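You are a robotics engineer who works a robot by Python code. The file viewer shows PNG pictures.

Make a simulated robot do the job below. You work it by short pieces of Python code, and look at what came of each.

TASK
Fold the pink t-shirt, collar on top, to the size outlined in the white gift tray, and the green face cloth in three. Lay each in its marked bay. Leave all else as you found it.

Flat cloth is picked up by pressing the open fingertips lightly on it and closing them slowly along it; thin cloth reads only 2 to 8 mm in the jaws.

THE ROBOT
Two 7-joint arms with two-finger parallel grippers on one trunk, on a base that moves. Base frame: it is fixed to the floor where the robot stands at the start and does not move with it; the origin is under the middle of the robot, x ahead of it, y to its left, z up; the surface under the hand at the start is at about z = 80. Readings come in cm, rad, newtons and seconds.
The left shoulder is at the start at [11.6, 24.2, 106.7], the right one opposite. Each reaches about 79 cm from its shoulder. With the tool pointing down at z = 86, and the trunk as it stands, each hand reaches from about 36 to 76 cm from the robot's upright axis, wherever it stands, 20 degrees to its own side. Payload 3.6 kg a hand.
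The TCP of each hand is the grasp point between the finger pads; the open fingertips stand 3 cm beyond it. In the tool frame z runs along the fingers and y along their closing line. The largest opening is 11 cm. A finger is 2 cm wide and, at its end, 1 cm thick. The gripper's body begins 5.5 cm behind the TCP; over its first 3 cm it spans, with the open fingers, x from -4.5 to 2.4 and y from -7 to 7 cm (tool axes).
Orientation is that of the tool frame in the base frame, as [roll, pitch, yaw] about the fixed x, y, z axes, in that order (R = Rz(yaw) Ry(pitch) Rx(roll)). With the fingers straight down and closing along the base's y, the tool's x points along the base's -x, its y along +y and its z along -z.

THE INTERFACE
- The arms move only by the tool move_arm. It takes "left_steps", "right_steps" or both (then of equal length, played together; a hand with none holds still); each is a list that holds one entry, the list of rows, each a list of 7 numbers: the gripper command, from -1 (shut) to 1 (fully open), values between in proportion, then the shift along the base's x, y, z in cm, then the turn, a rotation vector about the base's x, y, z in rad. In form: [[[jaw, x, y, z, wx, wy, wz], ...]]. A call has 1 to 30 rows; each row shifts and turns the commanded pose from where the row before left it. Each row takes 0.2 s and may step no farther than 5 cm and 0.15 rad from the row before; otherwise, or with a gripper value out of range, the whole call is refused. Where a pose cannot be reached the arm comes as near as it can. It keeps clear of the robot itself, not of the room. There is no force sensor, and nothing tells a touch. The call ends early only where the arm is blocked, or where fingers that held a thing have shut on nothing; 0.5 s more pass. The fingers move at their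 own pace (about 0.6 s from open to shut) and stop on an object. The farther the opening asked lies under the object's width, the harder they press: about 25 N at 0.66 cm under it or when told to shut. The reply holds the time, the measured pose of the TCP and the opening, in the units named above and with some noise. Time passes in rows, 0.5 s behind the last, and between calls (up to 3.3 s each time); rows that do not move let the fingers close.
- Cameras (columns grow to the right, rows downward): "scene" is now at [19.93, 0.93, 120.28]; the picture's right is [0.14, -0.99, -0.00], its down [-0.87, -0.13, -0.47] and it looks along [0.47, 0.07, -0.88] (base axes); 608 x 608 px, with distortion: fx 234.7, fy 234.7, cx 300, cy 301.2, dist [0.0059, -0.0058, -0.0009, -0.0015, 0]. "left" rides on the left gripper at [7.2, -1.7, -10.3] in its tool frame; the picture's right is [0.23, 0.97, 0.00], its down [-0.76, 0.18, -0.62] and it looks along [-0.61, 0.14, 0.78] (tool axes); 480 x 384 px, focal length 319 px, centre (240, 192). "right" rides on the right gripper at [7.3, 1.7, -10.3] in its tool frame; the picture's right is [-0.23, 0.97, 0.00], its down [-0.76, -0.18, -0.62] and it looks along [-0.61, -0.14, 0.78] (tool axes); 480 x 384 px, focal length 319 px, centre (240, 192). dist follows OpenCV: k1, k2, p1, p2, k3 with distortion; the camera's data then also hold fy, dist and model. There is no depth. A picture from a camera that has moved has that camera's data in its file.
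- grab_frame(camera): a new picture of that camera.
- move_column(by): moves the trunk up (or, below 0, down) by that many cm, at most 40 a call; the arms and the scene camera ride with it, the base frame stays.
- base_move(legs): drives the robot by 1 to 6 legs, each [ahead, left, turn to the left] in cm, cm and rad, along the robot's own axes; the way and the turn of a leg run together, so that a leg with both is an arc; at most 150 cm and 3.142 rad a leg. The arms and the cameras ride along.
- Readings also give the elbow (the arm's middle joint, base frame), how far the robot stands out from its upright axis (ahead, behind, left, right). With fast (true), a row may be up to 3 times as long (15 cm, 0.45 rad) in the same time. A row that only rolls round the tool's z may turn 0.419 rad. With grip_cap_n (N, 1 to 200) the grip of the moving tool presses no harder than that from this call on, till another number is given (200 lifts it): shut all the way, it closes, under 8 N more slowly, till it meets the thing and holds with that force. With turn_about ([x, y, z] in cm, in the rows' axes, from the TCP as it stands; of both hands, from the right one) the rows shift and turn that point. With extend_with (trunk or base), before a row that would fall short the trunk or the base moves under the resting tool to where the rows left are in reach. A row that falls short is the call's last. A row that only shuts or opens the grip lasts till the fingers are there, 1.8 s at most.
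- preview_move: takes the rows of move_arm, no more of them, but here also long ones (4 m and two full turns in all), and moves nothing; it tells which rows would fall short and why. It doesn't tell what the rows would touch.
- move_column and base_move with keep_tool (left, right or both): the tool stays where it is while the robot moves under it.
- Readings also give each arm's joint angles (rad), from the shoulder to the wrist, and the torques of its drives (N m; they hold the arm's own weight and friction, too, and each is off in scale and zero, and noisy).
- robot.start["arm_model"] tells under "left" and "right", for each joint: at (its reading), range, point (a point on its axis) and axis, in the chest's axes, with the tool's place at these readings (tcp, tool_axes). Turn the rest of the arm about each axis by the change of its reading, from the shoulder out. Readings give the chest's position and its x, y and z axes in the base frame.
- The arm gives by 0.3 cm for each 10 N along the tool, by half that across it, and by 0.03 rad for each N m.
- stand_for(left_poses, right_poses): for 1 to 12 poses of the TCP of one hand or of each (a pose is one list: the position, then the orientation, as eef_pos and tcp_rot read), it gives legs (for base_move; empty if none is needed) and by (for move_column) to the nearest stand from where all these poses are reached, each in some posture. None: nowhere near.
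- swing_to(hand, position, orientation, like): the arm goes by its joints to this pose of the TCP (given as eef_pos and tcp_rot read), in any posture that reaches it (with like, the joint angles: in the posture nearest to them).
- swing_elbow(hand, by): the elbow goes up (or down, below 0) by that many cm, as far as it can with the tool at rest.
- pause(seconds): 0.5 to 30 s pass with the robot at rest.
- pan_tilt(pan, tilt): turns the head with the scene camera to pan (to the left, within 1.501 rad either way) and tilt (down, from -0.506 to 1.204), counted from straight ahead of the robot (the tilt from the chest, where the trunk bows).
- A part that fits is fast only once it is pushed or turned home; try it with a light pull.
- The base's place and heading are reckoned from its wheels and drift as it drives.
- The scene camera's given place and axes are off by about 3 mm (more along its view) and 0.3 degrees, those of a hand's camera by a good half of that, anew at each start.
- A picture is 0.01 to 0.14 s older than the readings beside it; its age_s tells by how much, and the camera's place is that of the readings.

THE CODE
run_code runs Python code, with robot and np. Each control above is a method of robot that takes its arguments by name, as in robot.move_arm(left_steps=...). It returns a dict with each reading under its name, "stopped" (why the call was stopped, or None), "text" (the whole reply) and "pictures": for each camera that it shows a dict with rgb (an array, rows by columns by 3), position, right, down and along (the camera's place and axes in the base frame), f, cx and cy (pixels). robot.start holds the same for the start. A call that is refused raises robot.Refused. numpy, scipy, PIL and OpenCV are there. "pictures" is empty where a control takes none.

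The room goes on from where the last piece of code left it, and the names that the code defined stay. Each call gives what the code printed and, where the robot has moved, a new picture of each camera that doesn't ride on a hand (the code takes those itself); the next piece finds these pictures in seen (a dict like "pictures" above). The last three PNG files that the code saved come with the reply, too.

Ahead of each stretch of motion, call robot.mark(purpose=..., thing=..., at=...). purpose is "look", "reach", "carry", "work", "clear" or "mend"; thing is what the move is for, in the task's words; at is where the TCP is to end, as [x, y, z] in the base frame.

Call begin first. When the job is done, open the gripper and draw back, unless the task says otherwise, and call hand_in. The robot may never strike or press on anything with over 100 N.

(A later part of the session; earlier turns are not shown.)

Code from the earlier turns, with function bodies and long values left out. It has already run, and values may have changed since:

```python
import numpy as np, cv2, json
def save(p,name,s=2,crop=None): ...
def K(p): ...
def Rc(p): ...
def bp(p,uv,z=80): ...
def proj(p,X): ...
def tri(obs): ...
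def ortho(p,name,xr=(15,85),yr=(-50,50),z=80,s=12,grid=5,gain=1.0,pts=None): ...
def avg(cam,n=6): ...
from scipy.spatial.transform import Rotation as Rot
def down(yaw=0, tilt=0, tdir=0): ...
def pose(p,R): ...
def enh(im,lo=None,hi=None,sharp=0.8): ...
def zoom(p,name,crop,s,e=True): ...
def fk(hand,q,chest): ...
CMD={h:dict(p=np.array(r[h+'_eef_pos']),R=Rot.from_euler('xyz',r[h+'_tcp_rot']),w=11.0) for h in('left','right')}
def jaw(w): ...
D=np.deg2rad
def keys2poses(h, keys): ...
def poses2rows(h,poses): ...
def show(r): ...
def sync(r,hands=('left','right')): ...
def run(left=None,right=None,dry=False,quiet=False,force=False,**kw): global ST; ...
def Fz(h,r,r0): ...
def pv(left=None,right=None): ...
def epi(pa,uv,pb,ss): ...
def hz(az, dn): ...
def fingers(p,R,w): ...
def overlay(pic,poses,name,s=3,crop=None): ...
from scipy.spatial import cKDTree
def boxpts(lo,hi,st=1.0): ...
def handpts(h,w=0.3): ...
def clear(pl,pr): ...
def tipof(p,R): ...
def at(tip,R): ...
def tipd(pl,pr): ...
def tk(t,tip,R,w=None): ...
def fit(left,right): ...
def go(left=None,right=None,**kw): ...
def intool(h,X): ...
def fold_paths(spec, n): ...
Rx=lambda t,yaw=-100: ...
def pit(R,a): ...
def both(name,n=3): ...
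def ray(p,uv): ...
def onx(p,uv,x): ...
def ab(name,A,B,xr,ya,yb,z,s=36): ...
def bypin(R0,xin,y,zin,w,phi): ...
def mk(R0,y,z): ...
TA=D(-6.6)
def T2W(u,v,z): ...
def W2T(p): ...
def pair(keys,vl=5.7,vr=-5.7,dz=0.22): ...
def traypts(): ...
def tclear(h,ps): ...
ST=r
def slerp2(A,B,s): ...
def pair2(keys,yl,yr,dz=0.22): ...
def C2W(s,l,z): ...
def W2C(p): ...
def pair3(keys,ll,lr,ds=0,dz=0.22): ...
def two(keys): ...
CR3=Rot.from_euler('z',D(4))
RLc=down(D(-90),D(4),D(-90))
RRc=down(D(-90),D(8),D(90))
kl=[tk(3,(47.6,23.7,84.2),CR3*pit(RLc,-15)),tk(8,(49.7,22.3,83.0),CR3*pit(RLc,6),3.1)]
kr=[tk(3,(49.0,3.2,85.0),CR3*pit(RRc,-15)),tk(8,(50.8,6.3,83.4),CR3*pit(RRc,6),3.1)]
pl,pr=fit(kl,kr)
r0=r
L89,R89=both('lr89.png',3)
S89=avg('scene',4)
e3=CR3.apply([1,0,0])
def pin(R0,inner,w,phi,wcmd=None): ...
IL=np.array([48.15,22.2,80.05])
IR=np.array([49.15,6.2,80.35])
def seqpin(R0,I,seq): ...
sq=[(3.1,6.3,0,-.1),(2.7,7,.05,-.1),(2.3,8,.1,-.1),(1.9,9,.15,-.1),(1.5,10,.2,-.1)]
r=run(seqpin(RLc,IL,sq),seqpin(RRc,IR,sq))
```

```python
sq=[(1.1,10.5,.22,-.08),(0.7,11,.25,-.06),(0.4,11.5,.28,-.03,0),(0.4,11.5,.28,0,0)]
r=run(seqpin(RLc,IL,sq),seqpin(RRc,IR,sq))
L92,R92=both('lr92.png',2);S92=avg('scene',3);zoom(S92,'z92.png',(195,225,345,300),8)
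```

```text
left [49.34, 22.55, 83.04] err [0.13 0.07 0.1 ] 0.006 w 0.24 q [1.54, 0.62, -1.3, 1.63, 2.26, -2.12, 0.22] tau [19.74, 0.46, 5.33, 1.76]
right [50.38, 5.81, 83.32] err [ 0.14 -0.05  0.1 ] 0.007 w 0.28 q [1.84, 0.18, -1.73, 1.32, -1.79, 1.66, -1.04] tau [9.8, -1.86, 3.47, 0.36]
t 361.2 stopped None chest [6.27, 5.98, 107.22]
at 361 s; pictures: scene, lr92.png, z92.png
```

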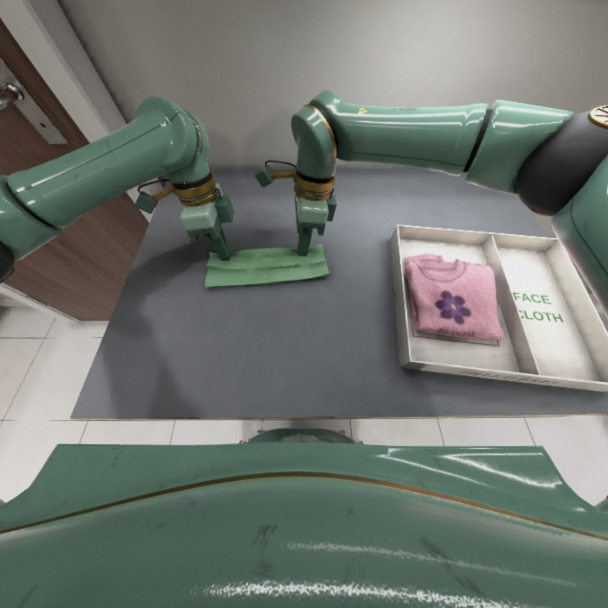

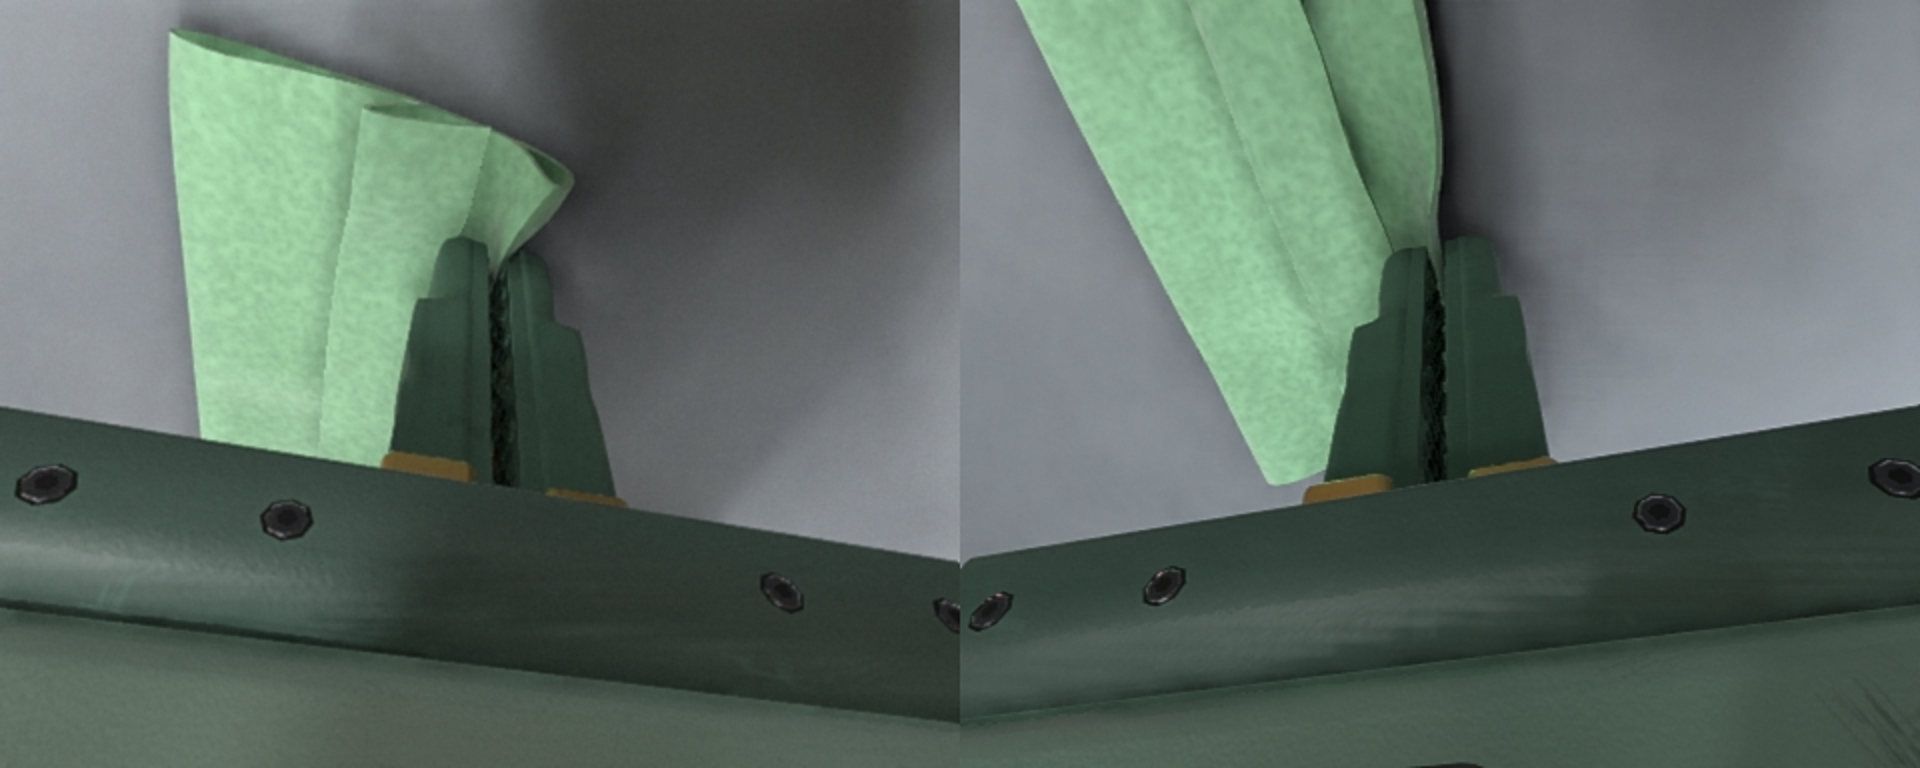

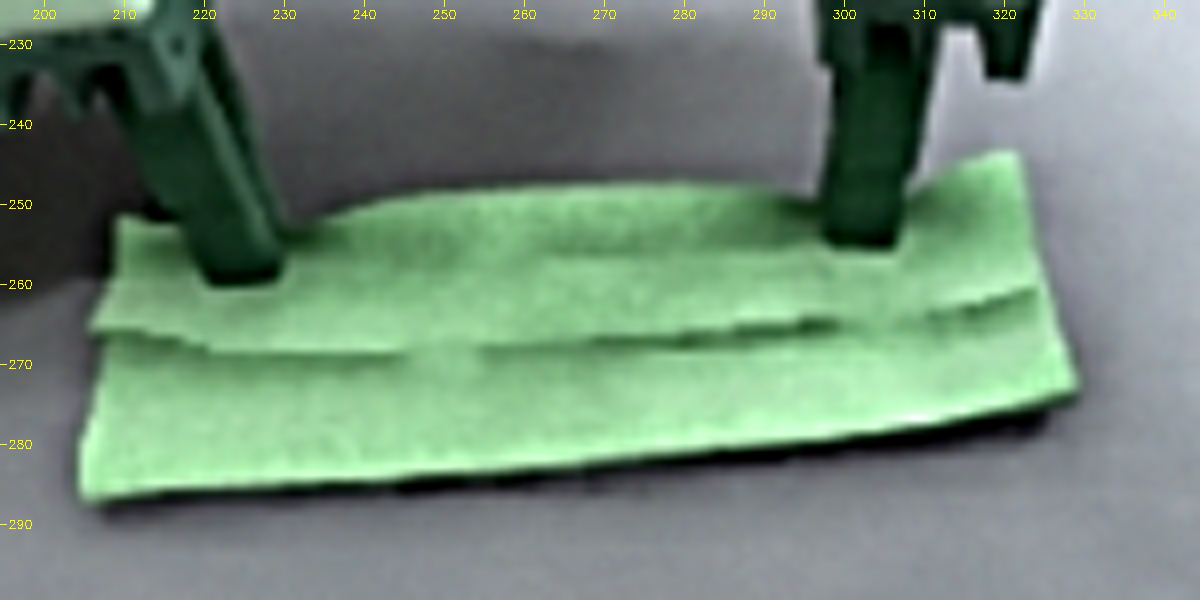

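```python
robot.mark(purpose='carry',thing='green face cloth',at=[30,-36,84])
TL=tipof(CMD['left']['p'],CMD['left']['R']);TRr=tipof(CMD['right']['p'],CMD['right']['R']);print(TL,TRr)
def both_keys(keys):
    kl=[];kr=[]
    for t,dx,dz,ph,*w in keys:
        w=w[0] if w else None
        kl.append(tk(t,TL+e3*dx+[0,0,dz],CR3*pit(RLc,ph),w));kr.append(tk(t,TRr+e3*dx+[0,0,dz],CR3*pit(RRc,ph),w))
    return kl,kr
r=go(*both_keys([(4,-0.8,3.5,14),(10,-3,10,18)]))
L93,R93=both('lr93.png',1);S93=avg('scene',2);zoom(S93,'z93.png',(170,190,350,300),7)
```

```text
[48.62482547 22.23320303 80.01012641] [49.62482547  6.23320303 80.31012641]
left [46.64, 22.38, 92.94] err [0.1  0.08 0.08] 0.002 w 0.24 q [1.81, 0.65, -1.39, 1.66, 2.7, -2.28, 0.41] tau [21.05, 0.13, 6.3, 0.64]
right [47.57, 5.6, 93.14] err [-0.01 -0.07  0.  ] 0.004 w 0.24 q [2.01, 0.2, -1.68, 1.36, -1.66, 1.89, -1.09] tau [12.04, 0.04, 4.67, -1.13]
t 363.5 stopped None chest [6.27, 5.99, 107.3]
at 364 s; pictures: scene, lr93.png, z93.png
```

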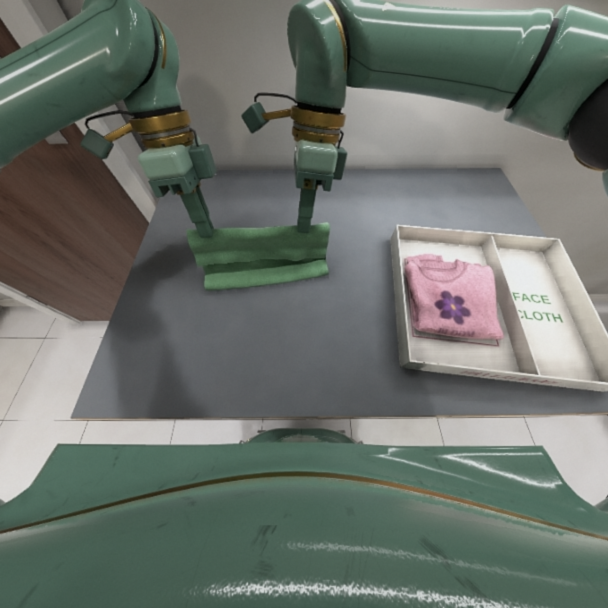

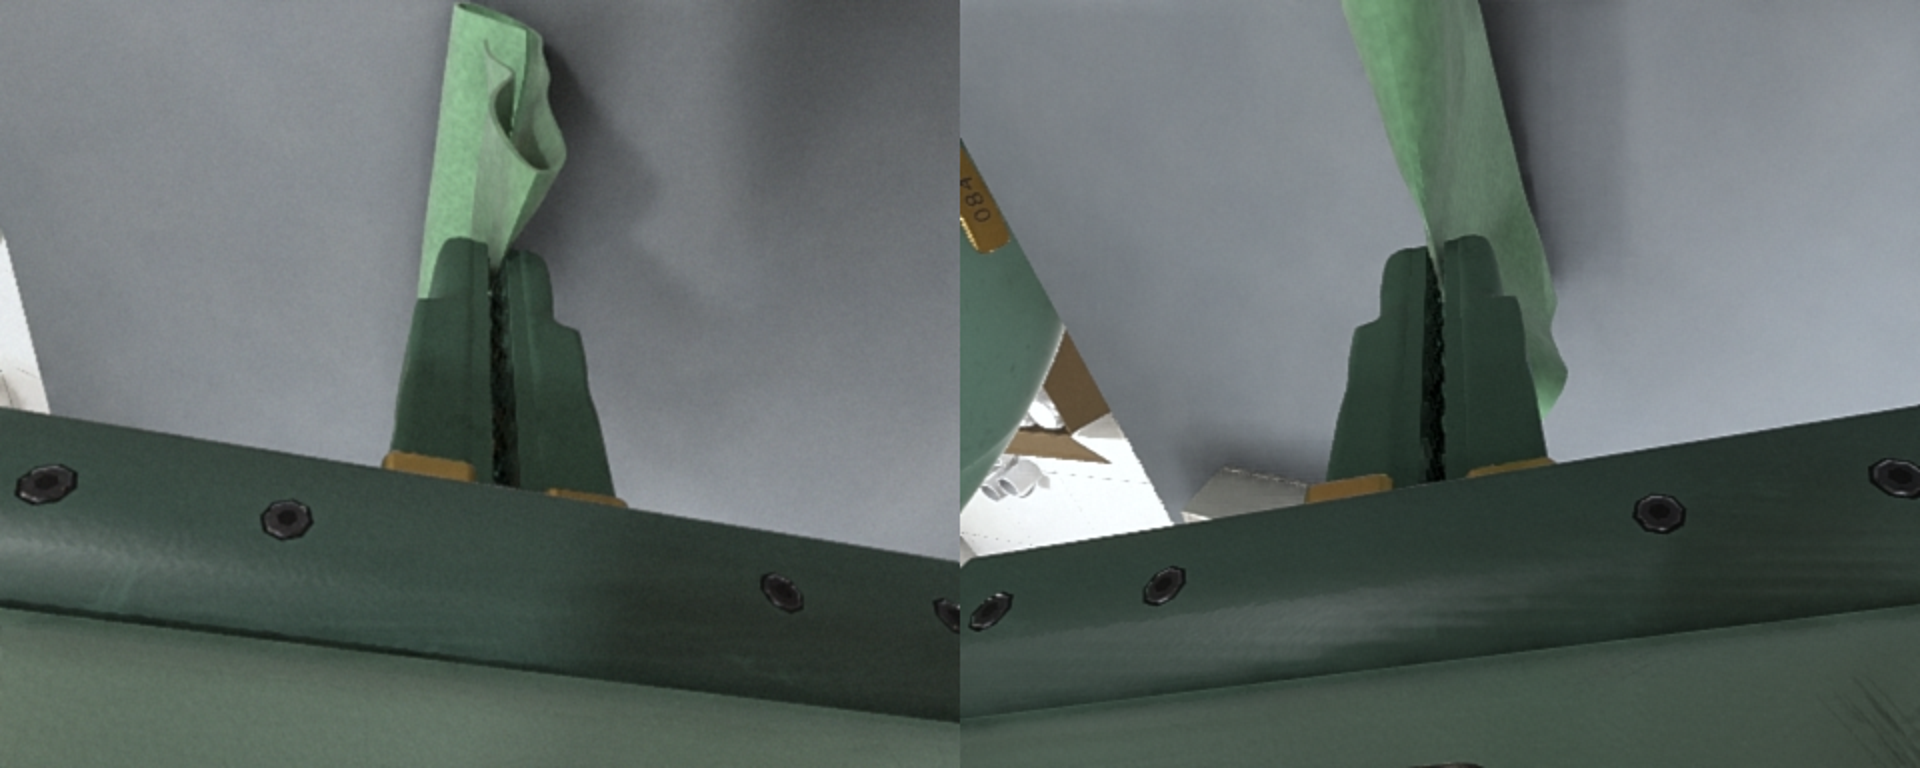

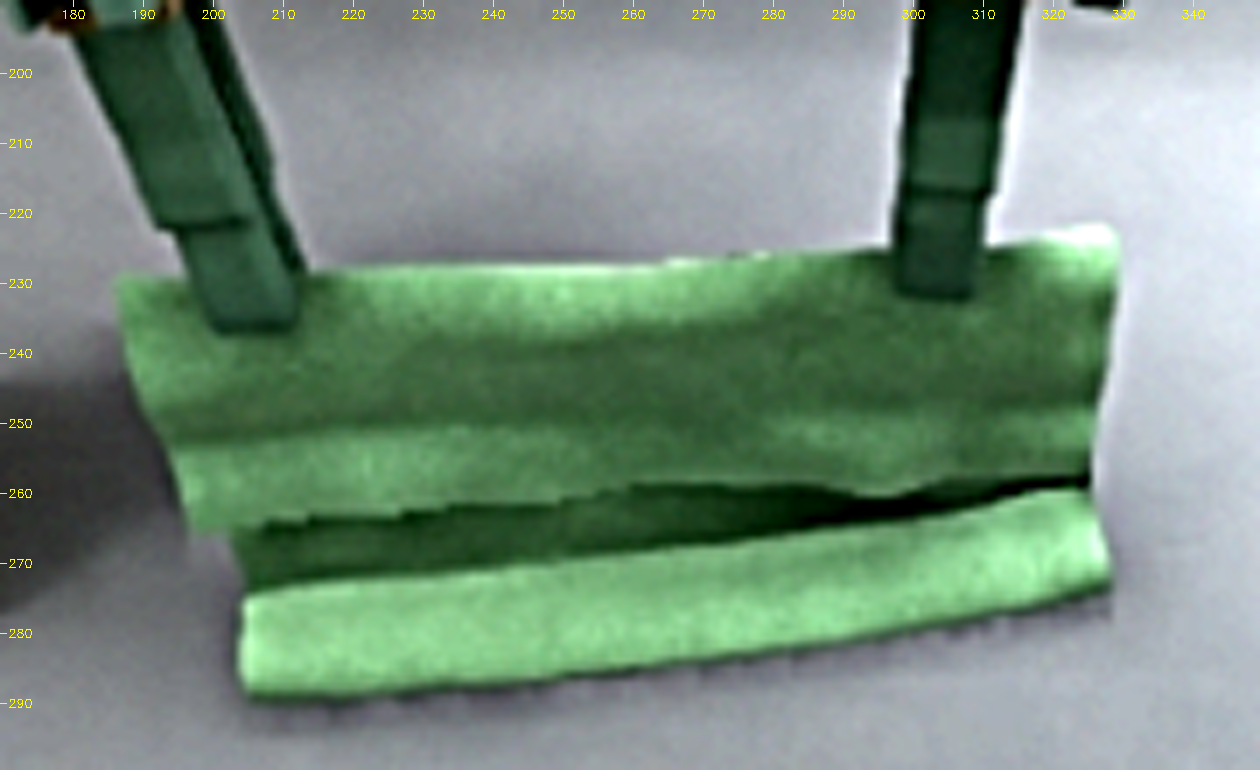

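```python
r=go(*both_keys([(5,-4.5,16,10),(10,-5,21.5,0)]))
L94,R94=both('lr94.png',1);S94=avg('scene',2);zoom(S94,'z94.png',(120,120,360,300),5)
```

```text
left [43.73, 22.23, 104.59] err [0.11 0.14 0.09] 0.005 w 0.24 q [2.11, 0.72, -1.35, 1.9, 2.74, -2.26, 0.57] tau [17.93, -0.79, 5.92, -0.8]
right [44.68, 5.38, 104.78] err [ 0.01 -0.09 -0.  ] 0.007 w 0.24 q [2.26, 0.29, -1.56, 1.62, -1.72, 1.88, -0.88] tau [10.17, 0.76, 4.72, -1.81]
t 367.0 stopped None chest [6.27, 5.99, 107.3]
at 368 s; pictures: scene, lr94.png, z94.png
```

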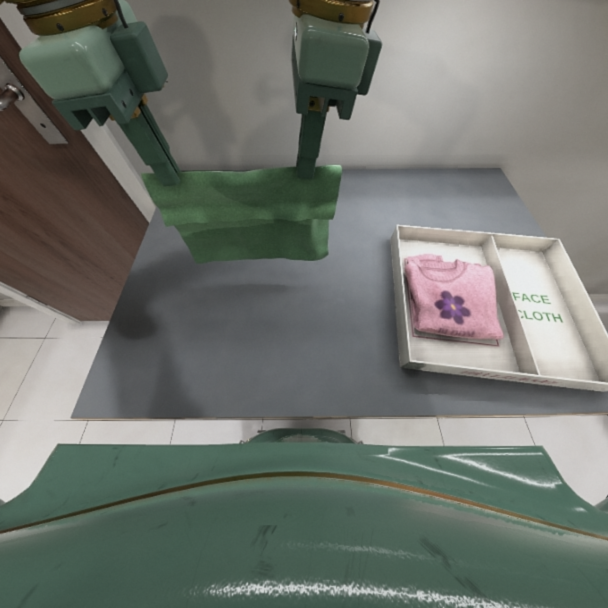

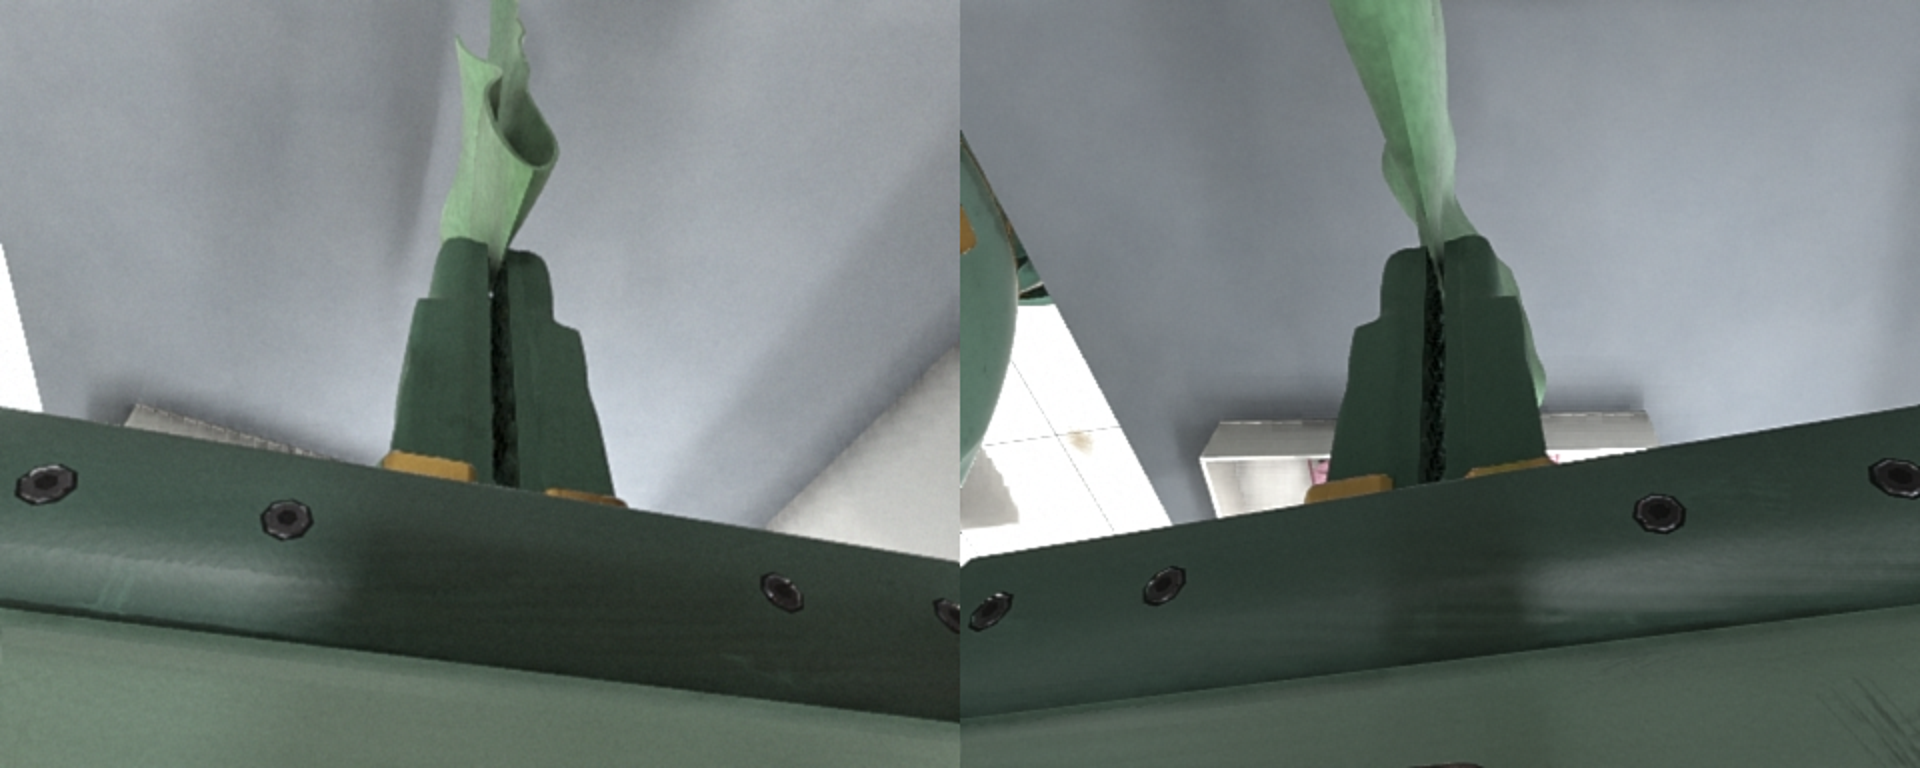

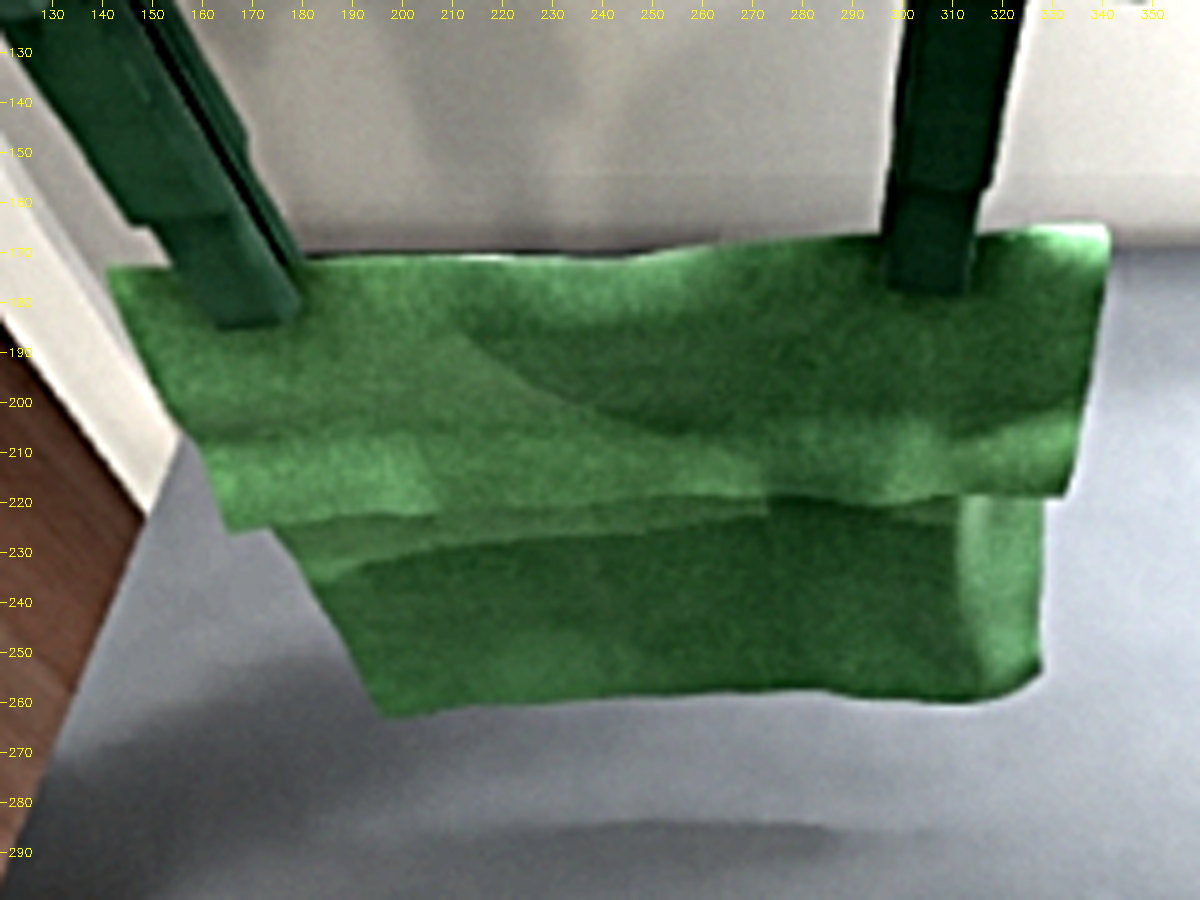

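```python
tl=tipof(CMD['left']['p'],CMD['left']['R']);tr_=tipof(CMD['right']['p'],CMD['right']['R']);print(tl,tr_)
def onpl(p,uv,off=0):
    d=ray(p,uv)[0];o=np.array(p['position']);q=tl+e3*off;X=o+d*((q-o)@e3)/(d@e3);return np.array([(X-tl)@CR3.apply([0,1,0]),X[2]-tl[2]]).round(2)
for nm,uv,off in [('topL',(141,174),0),('topM',(240,172),0),('topR',(341,166),0),('shortL',(165,226),-1),('shortM',(250,219),-.7),('shortR',(333,219),-1),('longL',(196,263),0),('longM',(265,258),0),('longR',(328,254),.5),('longR2',(315,260),0),('tipL',(170,185),-.8),('tipR',(305,178),-.8)]: print(nm,onpl(S94,uv,off))
print(tri([(S94,(165,226)),(L94,(228,18))])[0]-tl)
print(robot.start['arm_model']['left']['range'],robot.start['arm_model']['right']['range'])
```

```text
[ 43.63700521  21.88442066 101.51012641] [ 44.63700521   5.88442066 101.81012641]
topL [3.26 0.97]
topM [-8.54  0.72]
topR [-21.07   0.95]
shortL [ 3.87 -6.34]
shortM [-8.51 -6.06]
shortR [-20.87  -6.56]
longL [  3.45 -16.47]
longM [ -9.39 -16.09]
longR [-21.36 -16.54]
longR2 [-18.86 -17.52]
tipL [ 0.17 -0.07]
tipR [-16.53   0.11]
[-1.70411055  3.45579342 -5.91949668]
[[-1.15192, 2.96706], [-0.40143, 2.56563], [-2.56563, 2.56563], [0.03491, 2.51327], [-2.86234, 2.86234], [-2.86234, 2.86234], [-3.00197, 3.00197]] [[-1.15192, 2.96706], [-0.40143, 2.56563], [-2.56563, 2.56563], [0.03491, 2.51327], [-2.86234, 2.86234], [-2.86234, 2.86234], [-3.00197, 3.00197]]
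at 368 s; pictures: none, as the robot has not moved
```

```python
B0=np.array(ST['robot x, y, heading']);print(B0)
def baypose(v,z,ph,w=0,uc=-1.1):
    Q=Rot.from_euler('z',TA+D(90))
    Rl=Q*pit(RLc,ph);Rr=Q*pit(RRc,ph)
    return (at(T2W(uc-8.9,v,z),Rl),Rl,w),(at(T2W(uc+7.13,v,z+.3),Rr),Rr,w)
def tobase(p,R,B):
    Q=Rot.from_euler('z',B0[2]-B[2]);return Q.apply(np.array(p)-[B[0],B[1],0])+[B0[0],B0[1],0],Q*R
def rigid_path(A,Bp,n,ease=.5):
    # both hands as one body: centre of the tips on a line, turn about it
    (pl0,Rl0),(pr0,Rr0)=A;(pl1,Rl1),(pr1,Rr1)=Bp
    a0,b0,a1,b1=tipof(pl0,Rl0),tipof(pr0,Rr0),tipof(pl1,Rl1),tipof(pr1,Rr1)
    d0=a0-b0;d1=a1-b1;h0=np.arctan2(d0[1],d0[0]);dh=(np.arctan2(d1[1],d1[0])-h0+np.pi)%(2*np.pi)-np.pi
    PL=[];PR=[]
    for i in range(1,n+1):
        u=i/n;s=(1-ease)*u+ease*(3*u*u-2*u**3);c=(a0+b0)/2*(1-s)+(a1+b1)/2*s
        Z=Rot.from_euler('z',dh*s);Z1=Rot.from_euler('z',-dh)
        d=Z.apply(d0*(1-s)+Z1.apply(d1)*s)
        Rl=Z*slerp2(Rl0,Z1*Rl1,s);Rr=Z*slerp2(Rr0,Z1*Rr1,s)
        PL.append((at(c+d/2,Rl),Rl,0));PR.append((at(c-d/2,Rr),Rr,0))
    return PL,PR
cur=lambda:((CMD['left']['p'],CMD['left']['R']),(CMD['right']['p'],CMD['right']['R']))
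way=[(-18,103.5,10),(-20.5,97.5,15),(-14.5,92.6,15),(-10.8,88.4,5),(-11.5,86.7,-22),(-15,85,-25),(-18.6,81.8,-14)]
for B in [(-8,-20,0),(-8,-28,D(12)),(-7,-36,D(22)),(-10,-34,D(15))]:
    W=[[tobase(p,R,B) for p,R,_ in baypose(*k)] for k in way]
    PL,PR=rigid_path(cur(),W[0],16)
    for a,b_ in zip(W[:-1],W[1:]):
        x,y=rigid_path(a,b_,2);PL+=x;PR+=y
    print(B,robot.preview_move(left_steps=[poses2rows('left',PL)],right_steps=[poses2rows('right',PR)])['text'][:330])
```

```text
[-3.11  6.23 -0.  ]
(-8, -20, 0) left hand would fall short: row 25, 26, 27, 28 (row 25: joint 2 at its end (1 is at the shoulder); short by 2.0 cm and 0.052 rad; no clear posture reaches the last pose from here; it does with the base -7.1 cm ahead and -7.1 to the left; it does with the tool turned by [-0.262, 0.035, -0.017] rad about the base axes; with extend
(-8, -28, np.float64(0.20943951023931956)) left hand would fall short: row 25, 26, 27, 28 (row 25: joint 2 at its end (1 is at the shoulder); short by 1.8 cm and 0.017 rad; no clear posture reaches the last pose from here; it does with the base -7.1 cm ahead and -7.1 to the left; it does with the tool turned by [-0.244, 0.087, -0.017] rad about the base axes; with extend
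(-7, -36, np.float64(0.3839724354387525)) left hand would fall short: row 26, 27, 28 (row 26: joint 2 at its end (1 is at the shoulder); short by 1.9 cm and 0.017 rad; the last pose is in reach with the trunk moved by 10.0 cm; with extend_with the robot looks for a place from which the rows are in reach)
(-10, -34, np.float64(0.2617993877991494)) every row is in reach
at 368 s; pictures: scene
```

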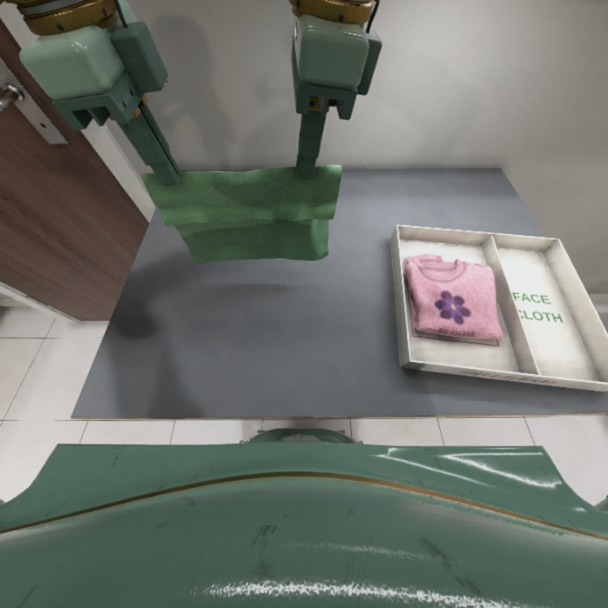

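```python
way=[(-18,103.5,10),(-20.5,97.5,15),(-14.5,92.6,15),(-10.8,88.4,5),(-11.5,86.7,-22),(-15,85,-25),(-19.2,81.8,-15)]
def test(B):
    W=[[tobase(p,R,B) for p,R,_ in baypose(*k)] for k in way]
    PL,PR=rigid_path(cur(),W[0],16)
    for a,b_ in zip(W[:-1],W[1:]):
        x,y=rigid_path(a,b_,2);PL+=x;PR+=y
    return robot.preview_move(left_steps=[poses2rows('left',PL)],right_steps=[poses2rows('right',PR)])['text'][:110]
for B in [(-13,-35,D(12)),(-11,-33,D(12)),(-15,-37,D(12)),(-11,-37,D(14)),(-15,-33,D(10))]: print(np.round(B,2),test(B))
for k in way:
    a,b_=baypose(*k);print(k,tclear('left',[a]),tclear('right',[b_]),clear([a],[b_]))
```

```text
[-13.   -35.     0.21] every row is in reach
[-11.   -33.     0.21] every row is in reach
[-15.   -37.     0.21] every row is in reach
[-11.   -37.     0.24] every row is in reach
[-15.   -33.     0.17] every row is in reach
(-18, 103.5, 10) [18.6] [19.1] [3.6]
(-20.5, 97.5, 15) [12.4] [12.6] [3.6]
(-14.5, 92.6, 15) [7.8] [8.] [3.6]
(-10.8, 88.4, 5) [3.2] [3.4] [3.6]
(-11.5, 86.7, -22) [2.4] [2.5] [3.6]
(-15, 85, -25) [4.] [4.] [3.6]
(-19.2, 81.8, -15) [0.1] [0.1] [3.6]
at 368 s; pictures: scene
```

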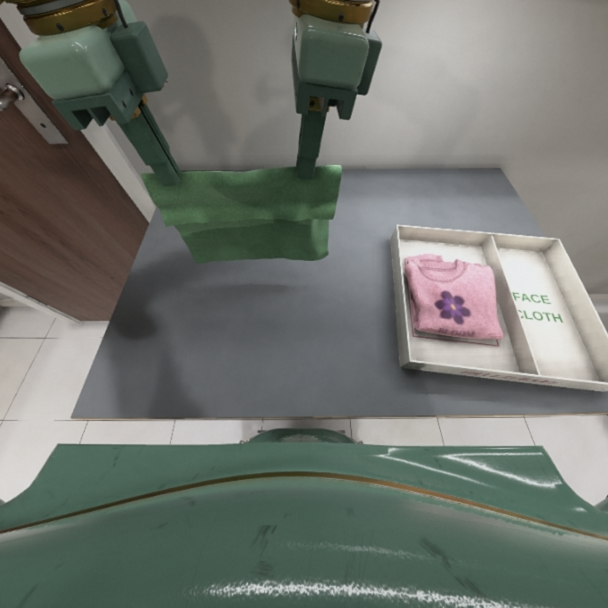

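```python
Z=Rot.from_euler('z',D(25));c0=(tl+tr_)/2;c1=c0+[3,-3,3]
tgt=[(at(c1+Z.apply(t-c0),Z*CMD[h]['R']),Z*CMD[h]['R']) for h,t in(('left',tl),('right',tr_))]
r=run(*rigid_path(cur(),tgt,6),quiet=True)
r=robot.base_move(legs=[[-14.3,-39.9,0.21]]);sync(r);ST=r
print(r['stopped'],r['robot x, y, heading']);show(r)
S95=avg('scene',4);save(S95,'s95.png',2);L95,R95=both('lr95.png',1);ortho(S95,'o95.png',(18,60),(-52,-5),85,22,2)
```

```text
None [-13.43, -34.47, 0.205]
left [29.76, -13.6, 107.6] err [0. 0. 0.] 0.0 w 0.24 q [2.28, 0.6, -1.46, 1.84, 2.76, -2.16, 0.99] tau [17.83, 0.01, 5.87, -1.31]
right [40.46, -26.51, 107.74] err [0. 0. 0.] 0.0 w 0.24 q [2.33, 0.21, -1.68, 1.24, -1.68, 2.02, -1.7] tau [11.55, 1.3, 4.08, -2.09]
t 373.0 stopped None chest [-4.04, -33.0, 107.32]
at 374 s; pictures: scene, s95.png, lr95.png, o95.png
```

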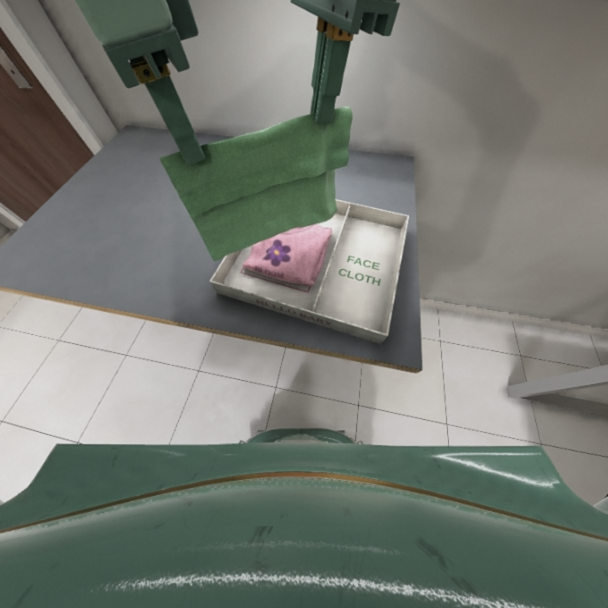

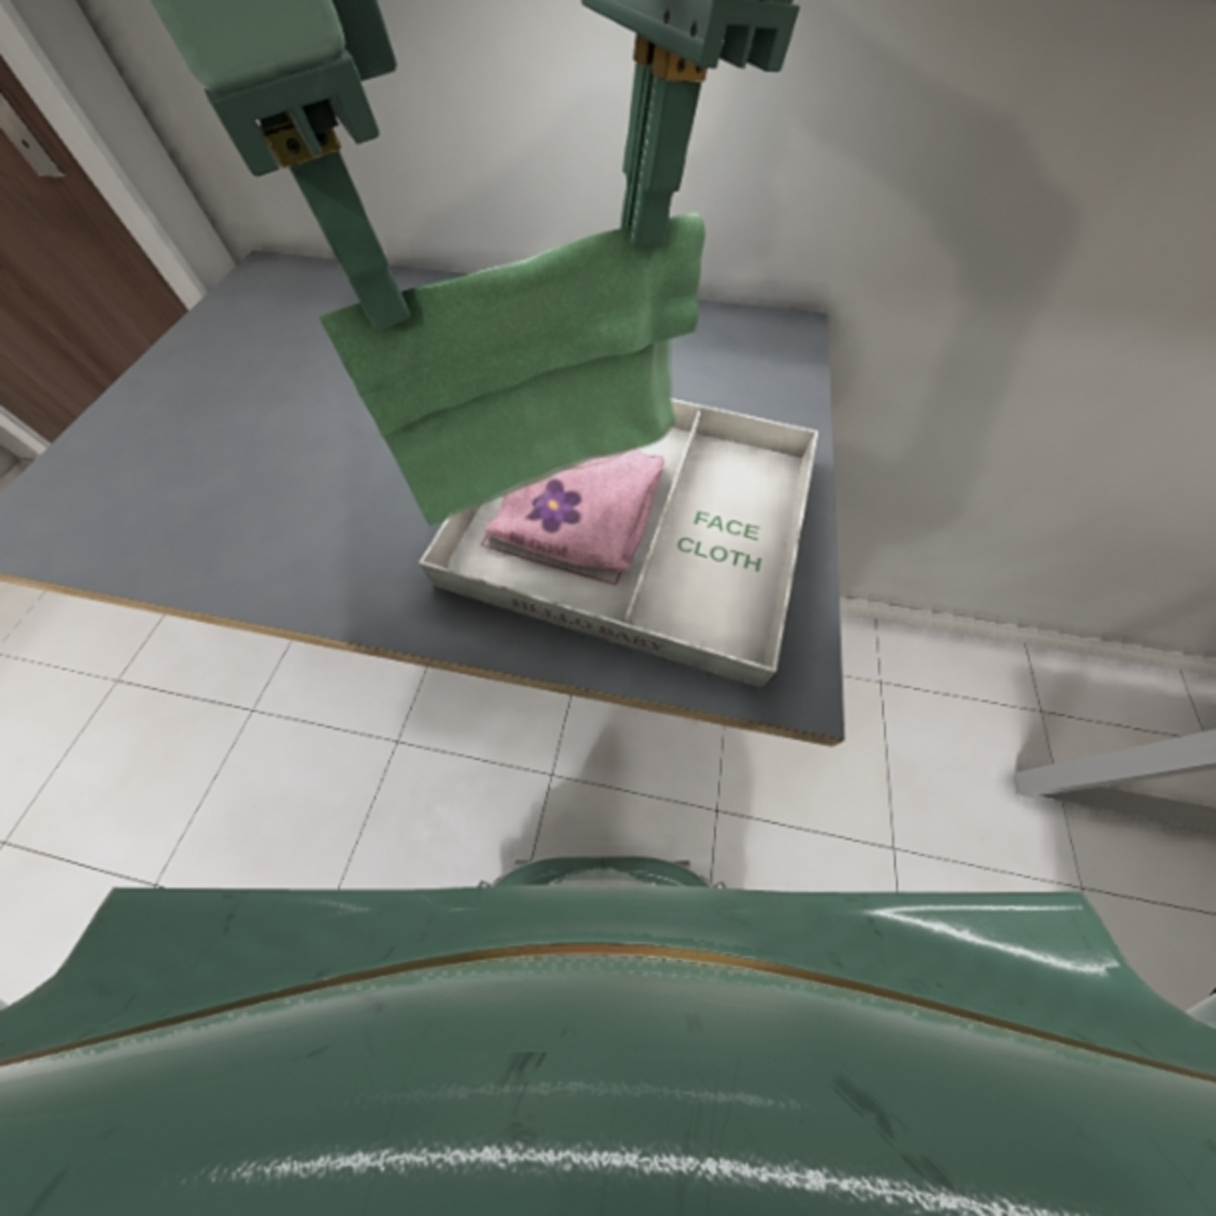

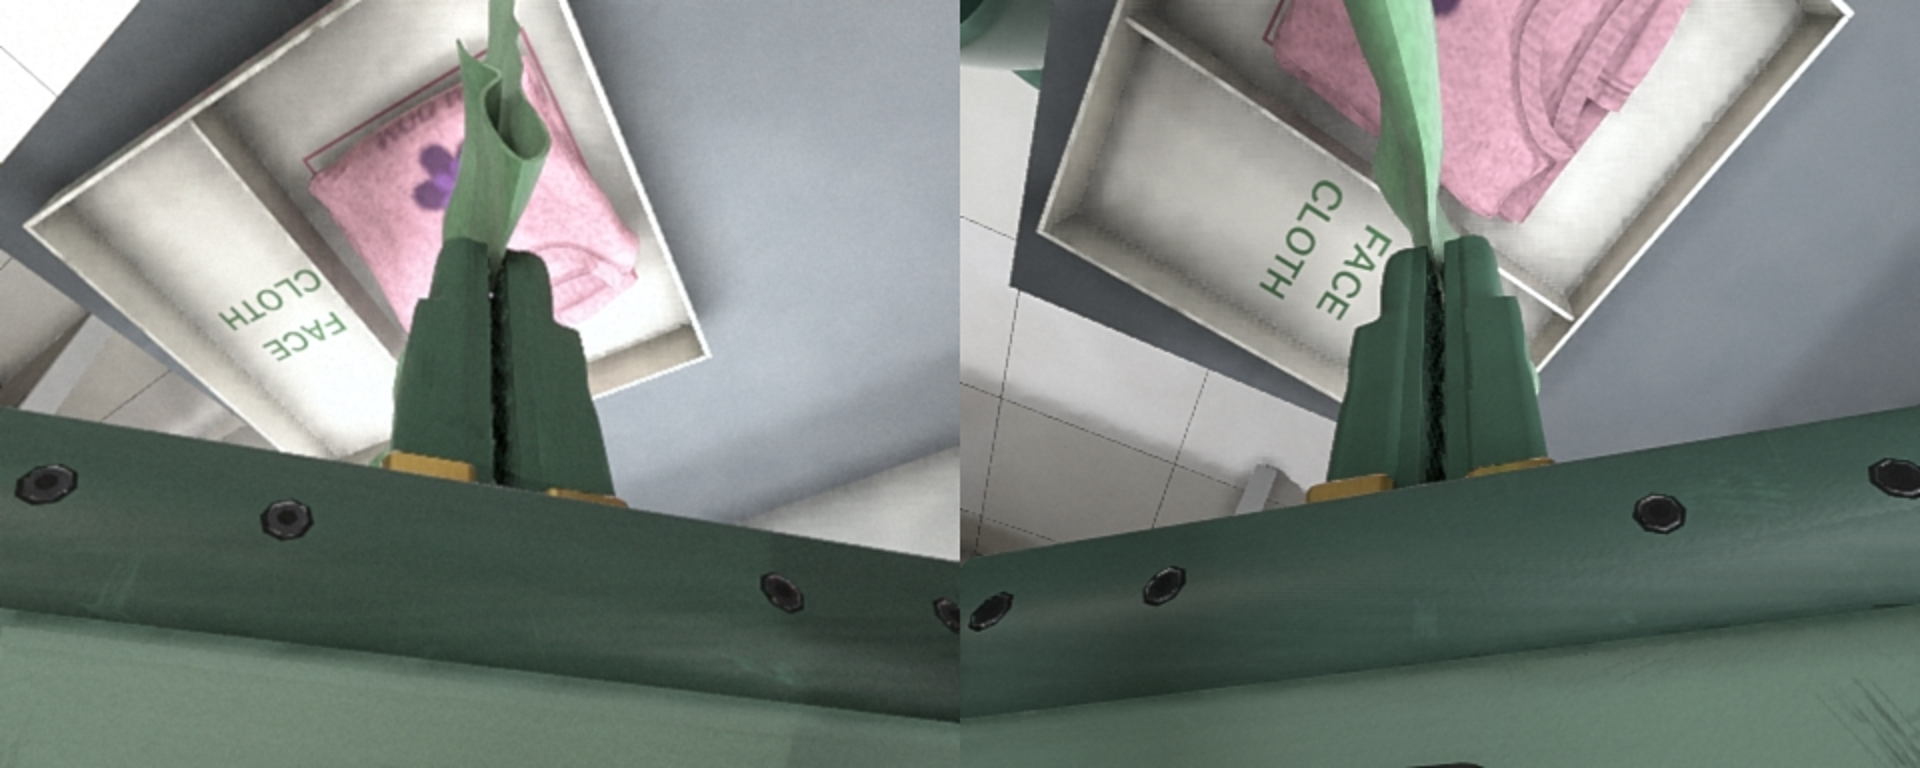

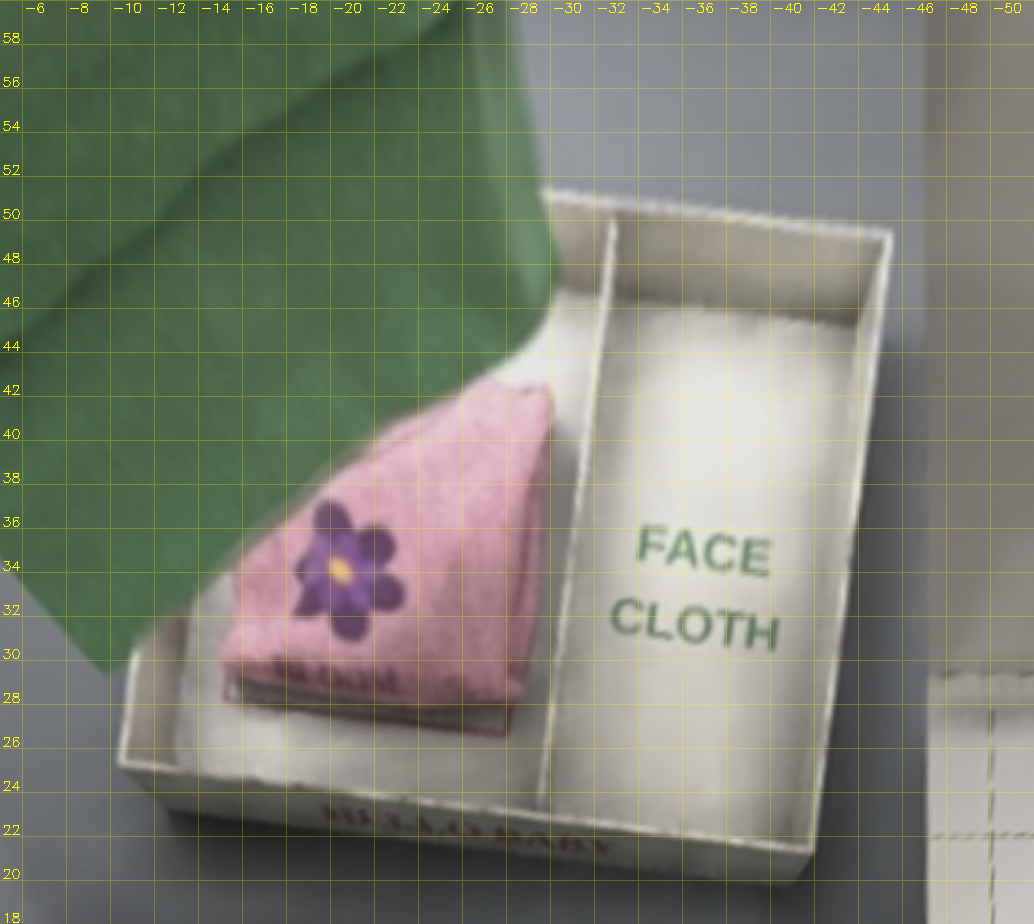

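```python
obs={'NR':[(S95,(387.5,335)),(L95,(12.5,112.5)),(R95,(40,116))],'DN':[(S95,(313.5,310)),(L95,(95,60.5)),(R95,(84,9.5))],'FL':[(L95,(354.5,178)),(R95,(446,7))],'DF':[(S95,(349.5,205.5)),(R95,(305.5,159))],'oNR':[(S95,(308.5,291)),(L95,(152.5,80.5)),(R95,(152,20))]}
for k,o in obs.items():
    X,e=tri(o);z=80.3 if k[0]=='o' else (84.6 if k[0]=='D' else 85);print(k,X.round(2),e,W2T(X).round(2),[W2T(bp(p,uv,z))[:2].round(2).tolist() for p,uv in o])
print('FR',W2T(bp(S95,(409,215.5),85)).round(2),'NL',W2T(bp(S95,(210,282),85)).round(2))
```

```text
NR [ 21.89 -42.33  83.45] [0.16, 0.24, 0.18] [-14.78 -22.47  83.45] [[-15.4, -22.21], [-14.82, -20.64], [-14.36, -21.56]]
DN [ 23.93 -29.32  83.26] [0.37, 0.3, 0.25] [-14.24  -9.32  83.26] [[-14.64, -9.73], [-14.35, -8.17], [-14.0, -8.94]]
FL [ 54.4  -13.03  83.98] [0.07, 0.07] [14.15 10.37 83.98] [[13.25, 10.45], [13.66, 10.01]]
DF [ 51.88 -32.84  83.18] [0.27, 0.27] [13.93 -9.6  83.18] [[12.4, -9.94], [13.19, -8.95]]
oNR [ 29.52 -27.54  80.02] [0.3, 0.33, 0.27] [-8.89 -6.91 80.02] [[-8.87, -7.19], [-8.88, -6.43], [-9.11, -6.9]]
FR [ 12.84 -22.65  85.  ] NL [-15.29   9.37  85.  ]
at 374 s; pictures: none, as the robot has not moved
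```

```python
def traypts():
    P=[]
    for z in np.arange(80,84.01,.4):
        for u in np.arange(-14.6,14.2,.3):
            for v in(10.3,-9.4,-22.2): P.append(T2W(u,v,z))
        for v in np.arange(-22.2,10.4,.3):
            for u in(-14.6,14.1): P.append(T2W(u,v,z))
    return cKDTree(P)
TP=traypts();UC=-0.2
def bp2(v,z,ph): return [(p,R) for p,R,_ in baypose(v,z,ph,uc=UC)]
PL,PR=rigid_path(cur(),bp2(-19.8,103,10),14,.6)
x,y=rigid_path(bp2(-19.8,103,10),bp2(-20.4,98.2,14),5,.4);PL+=x;PR+=y
print(tipd(PL,PR),clear(PL,PR).min())
r=run(PL,PR)
S96=avg('scene',1);save(S96,'s96.png',2);L96,R96=both('lr96.png',1)
```

```text
[16.1 16.1 16.1 16.1 16.1 16.1 16.1 16.1 16.1 16.1 16.  16.  16.  16.
 16.  16.  16.  16.  16. ] 3.6
left [27.58, -40.13, 101.12] err [-0.06  0.05  0.02] 0.003 w 0.24 q [2.31, -0.03, -1.61, 1.66, 2.44, -1.46, 1.78] tau [16.94, 2.99, 6.24, -1.56]
right [44.15, -42.03, 101.43] err [-0.04  0.07  0.05] 0.005 w 0.24 q [2.39, 0.42, -2.03, 1.39, -1.78, 2.18, -2.74] tau [11.23, 0.02, 3.98, -2.28]
t 378.7 stopped None chest [-4.02, -32.98, 107.27]
at 379 s; pictures: scene, s96.png, lr96.png
```

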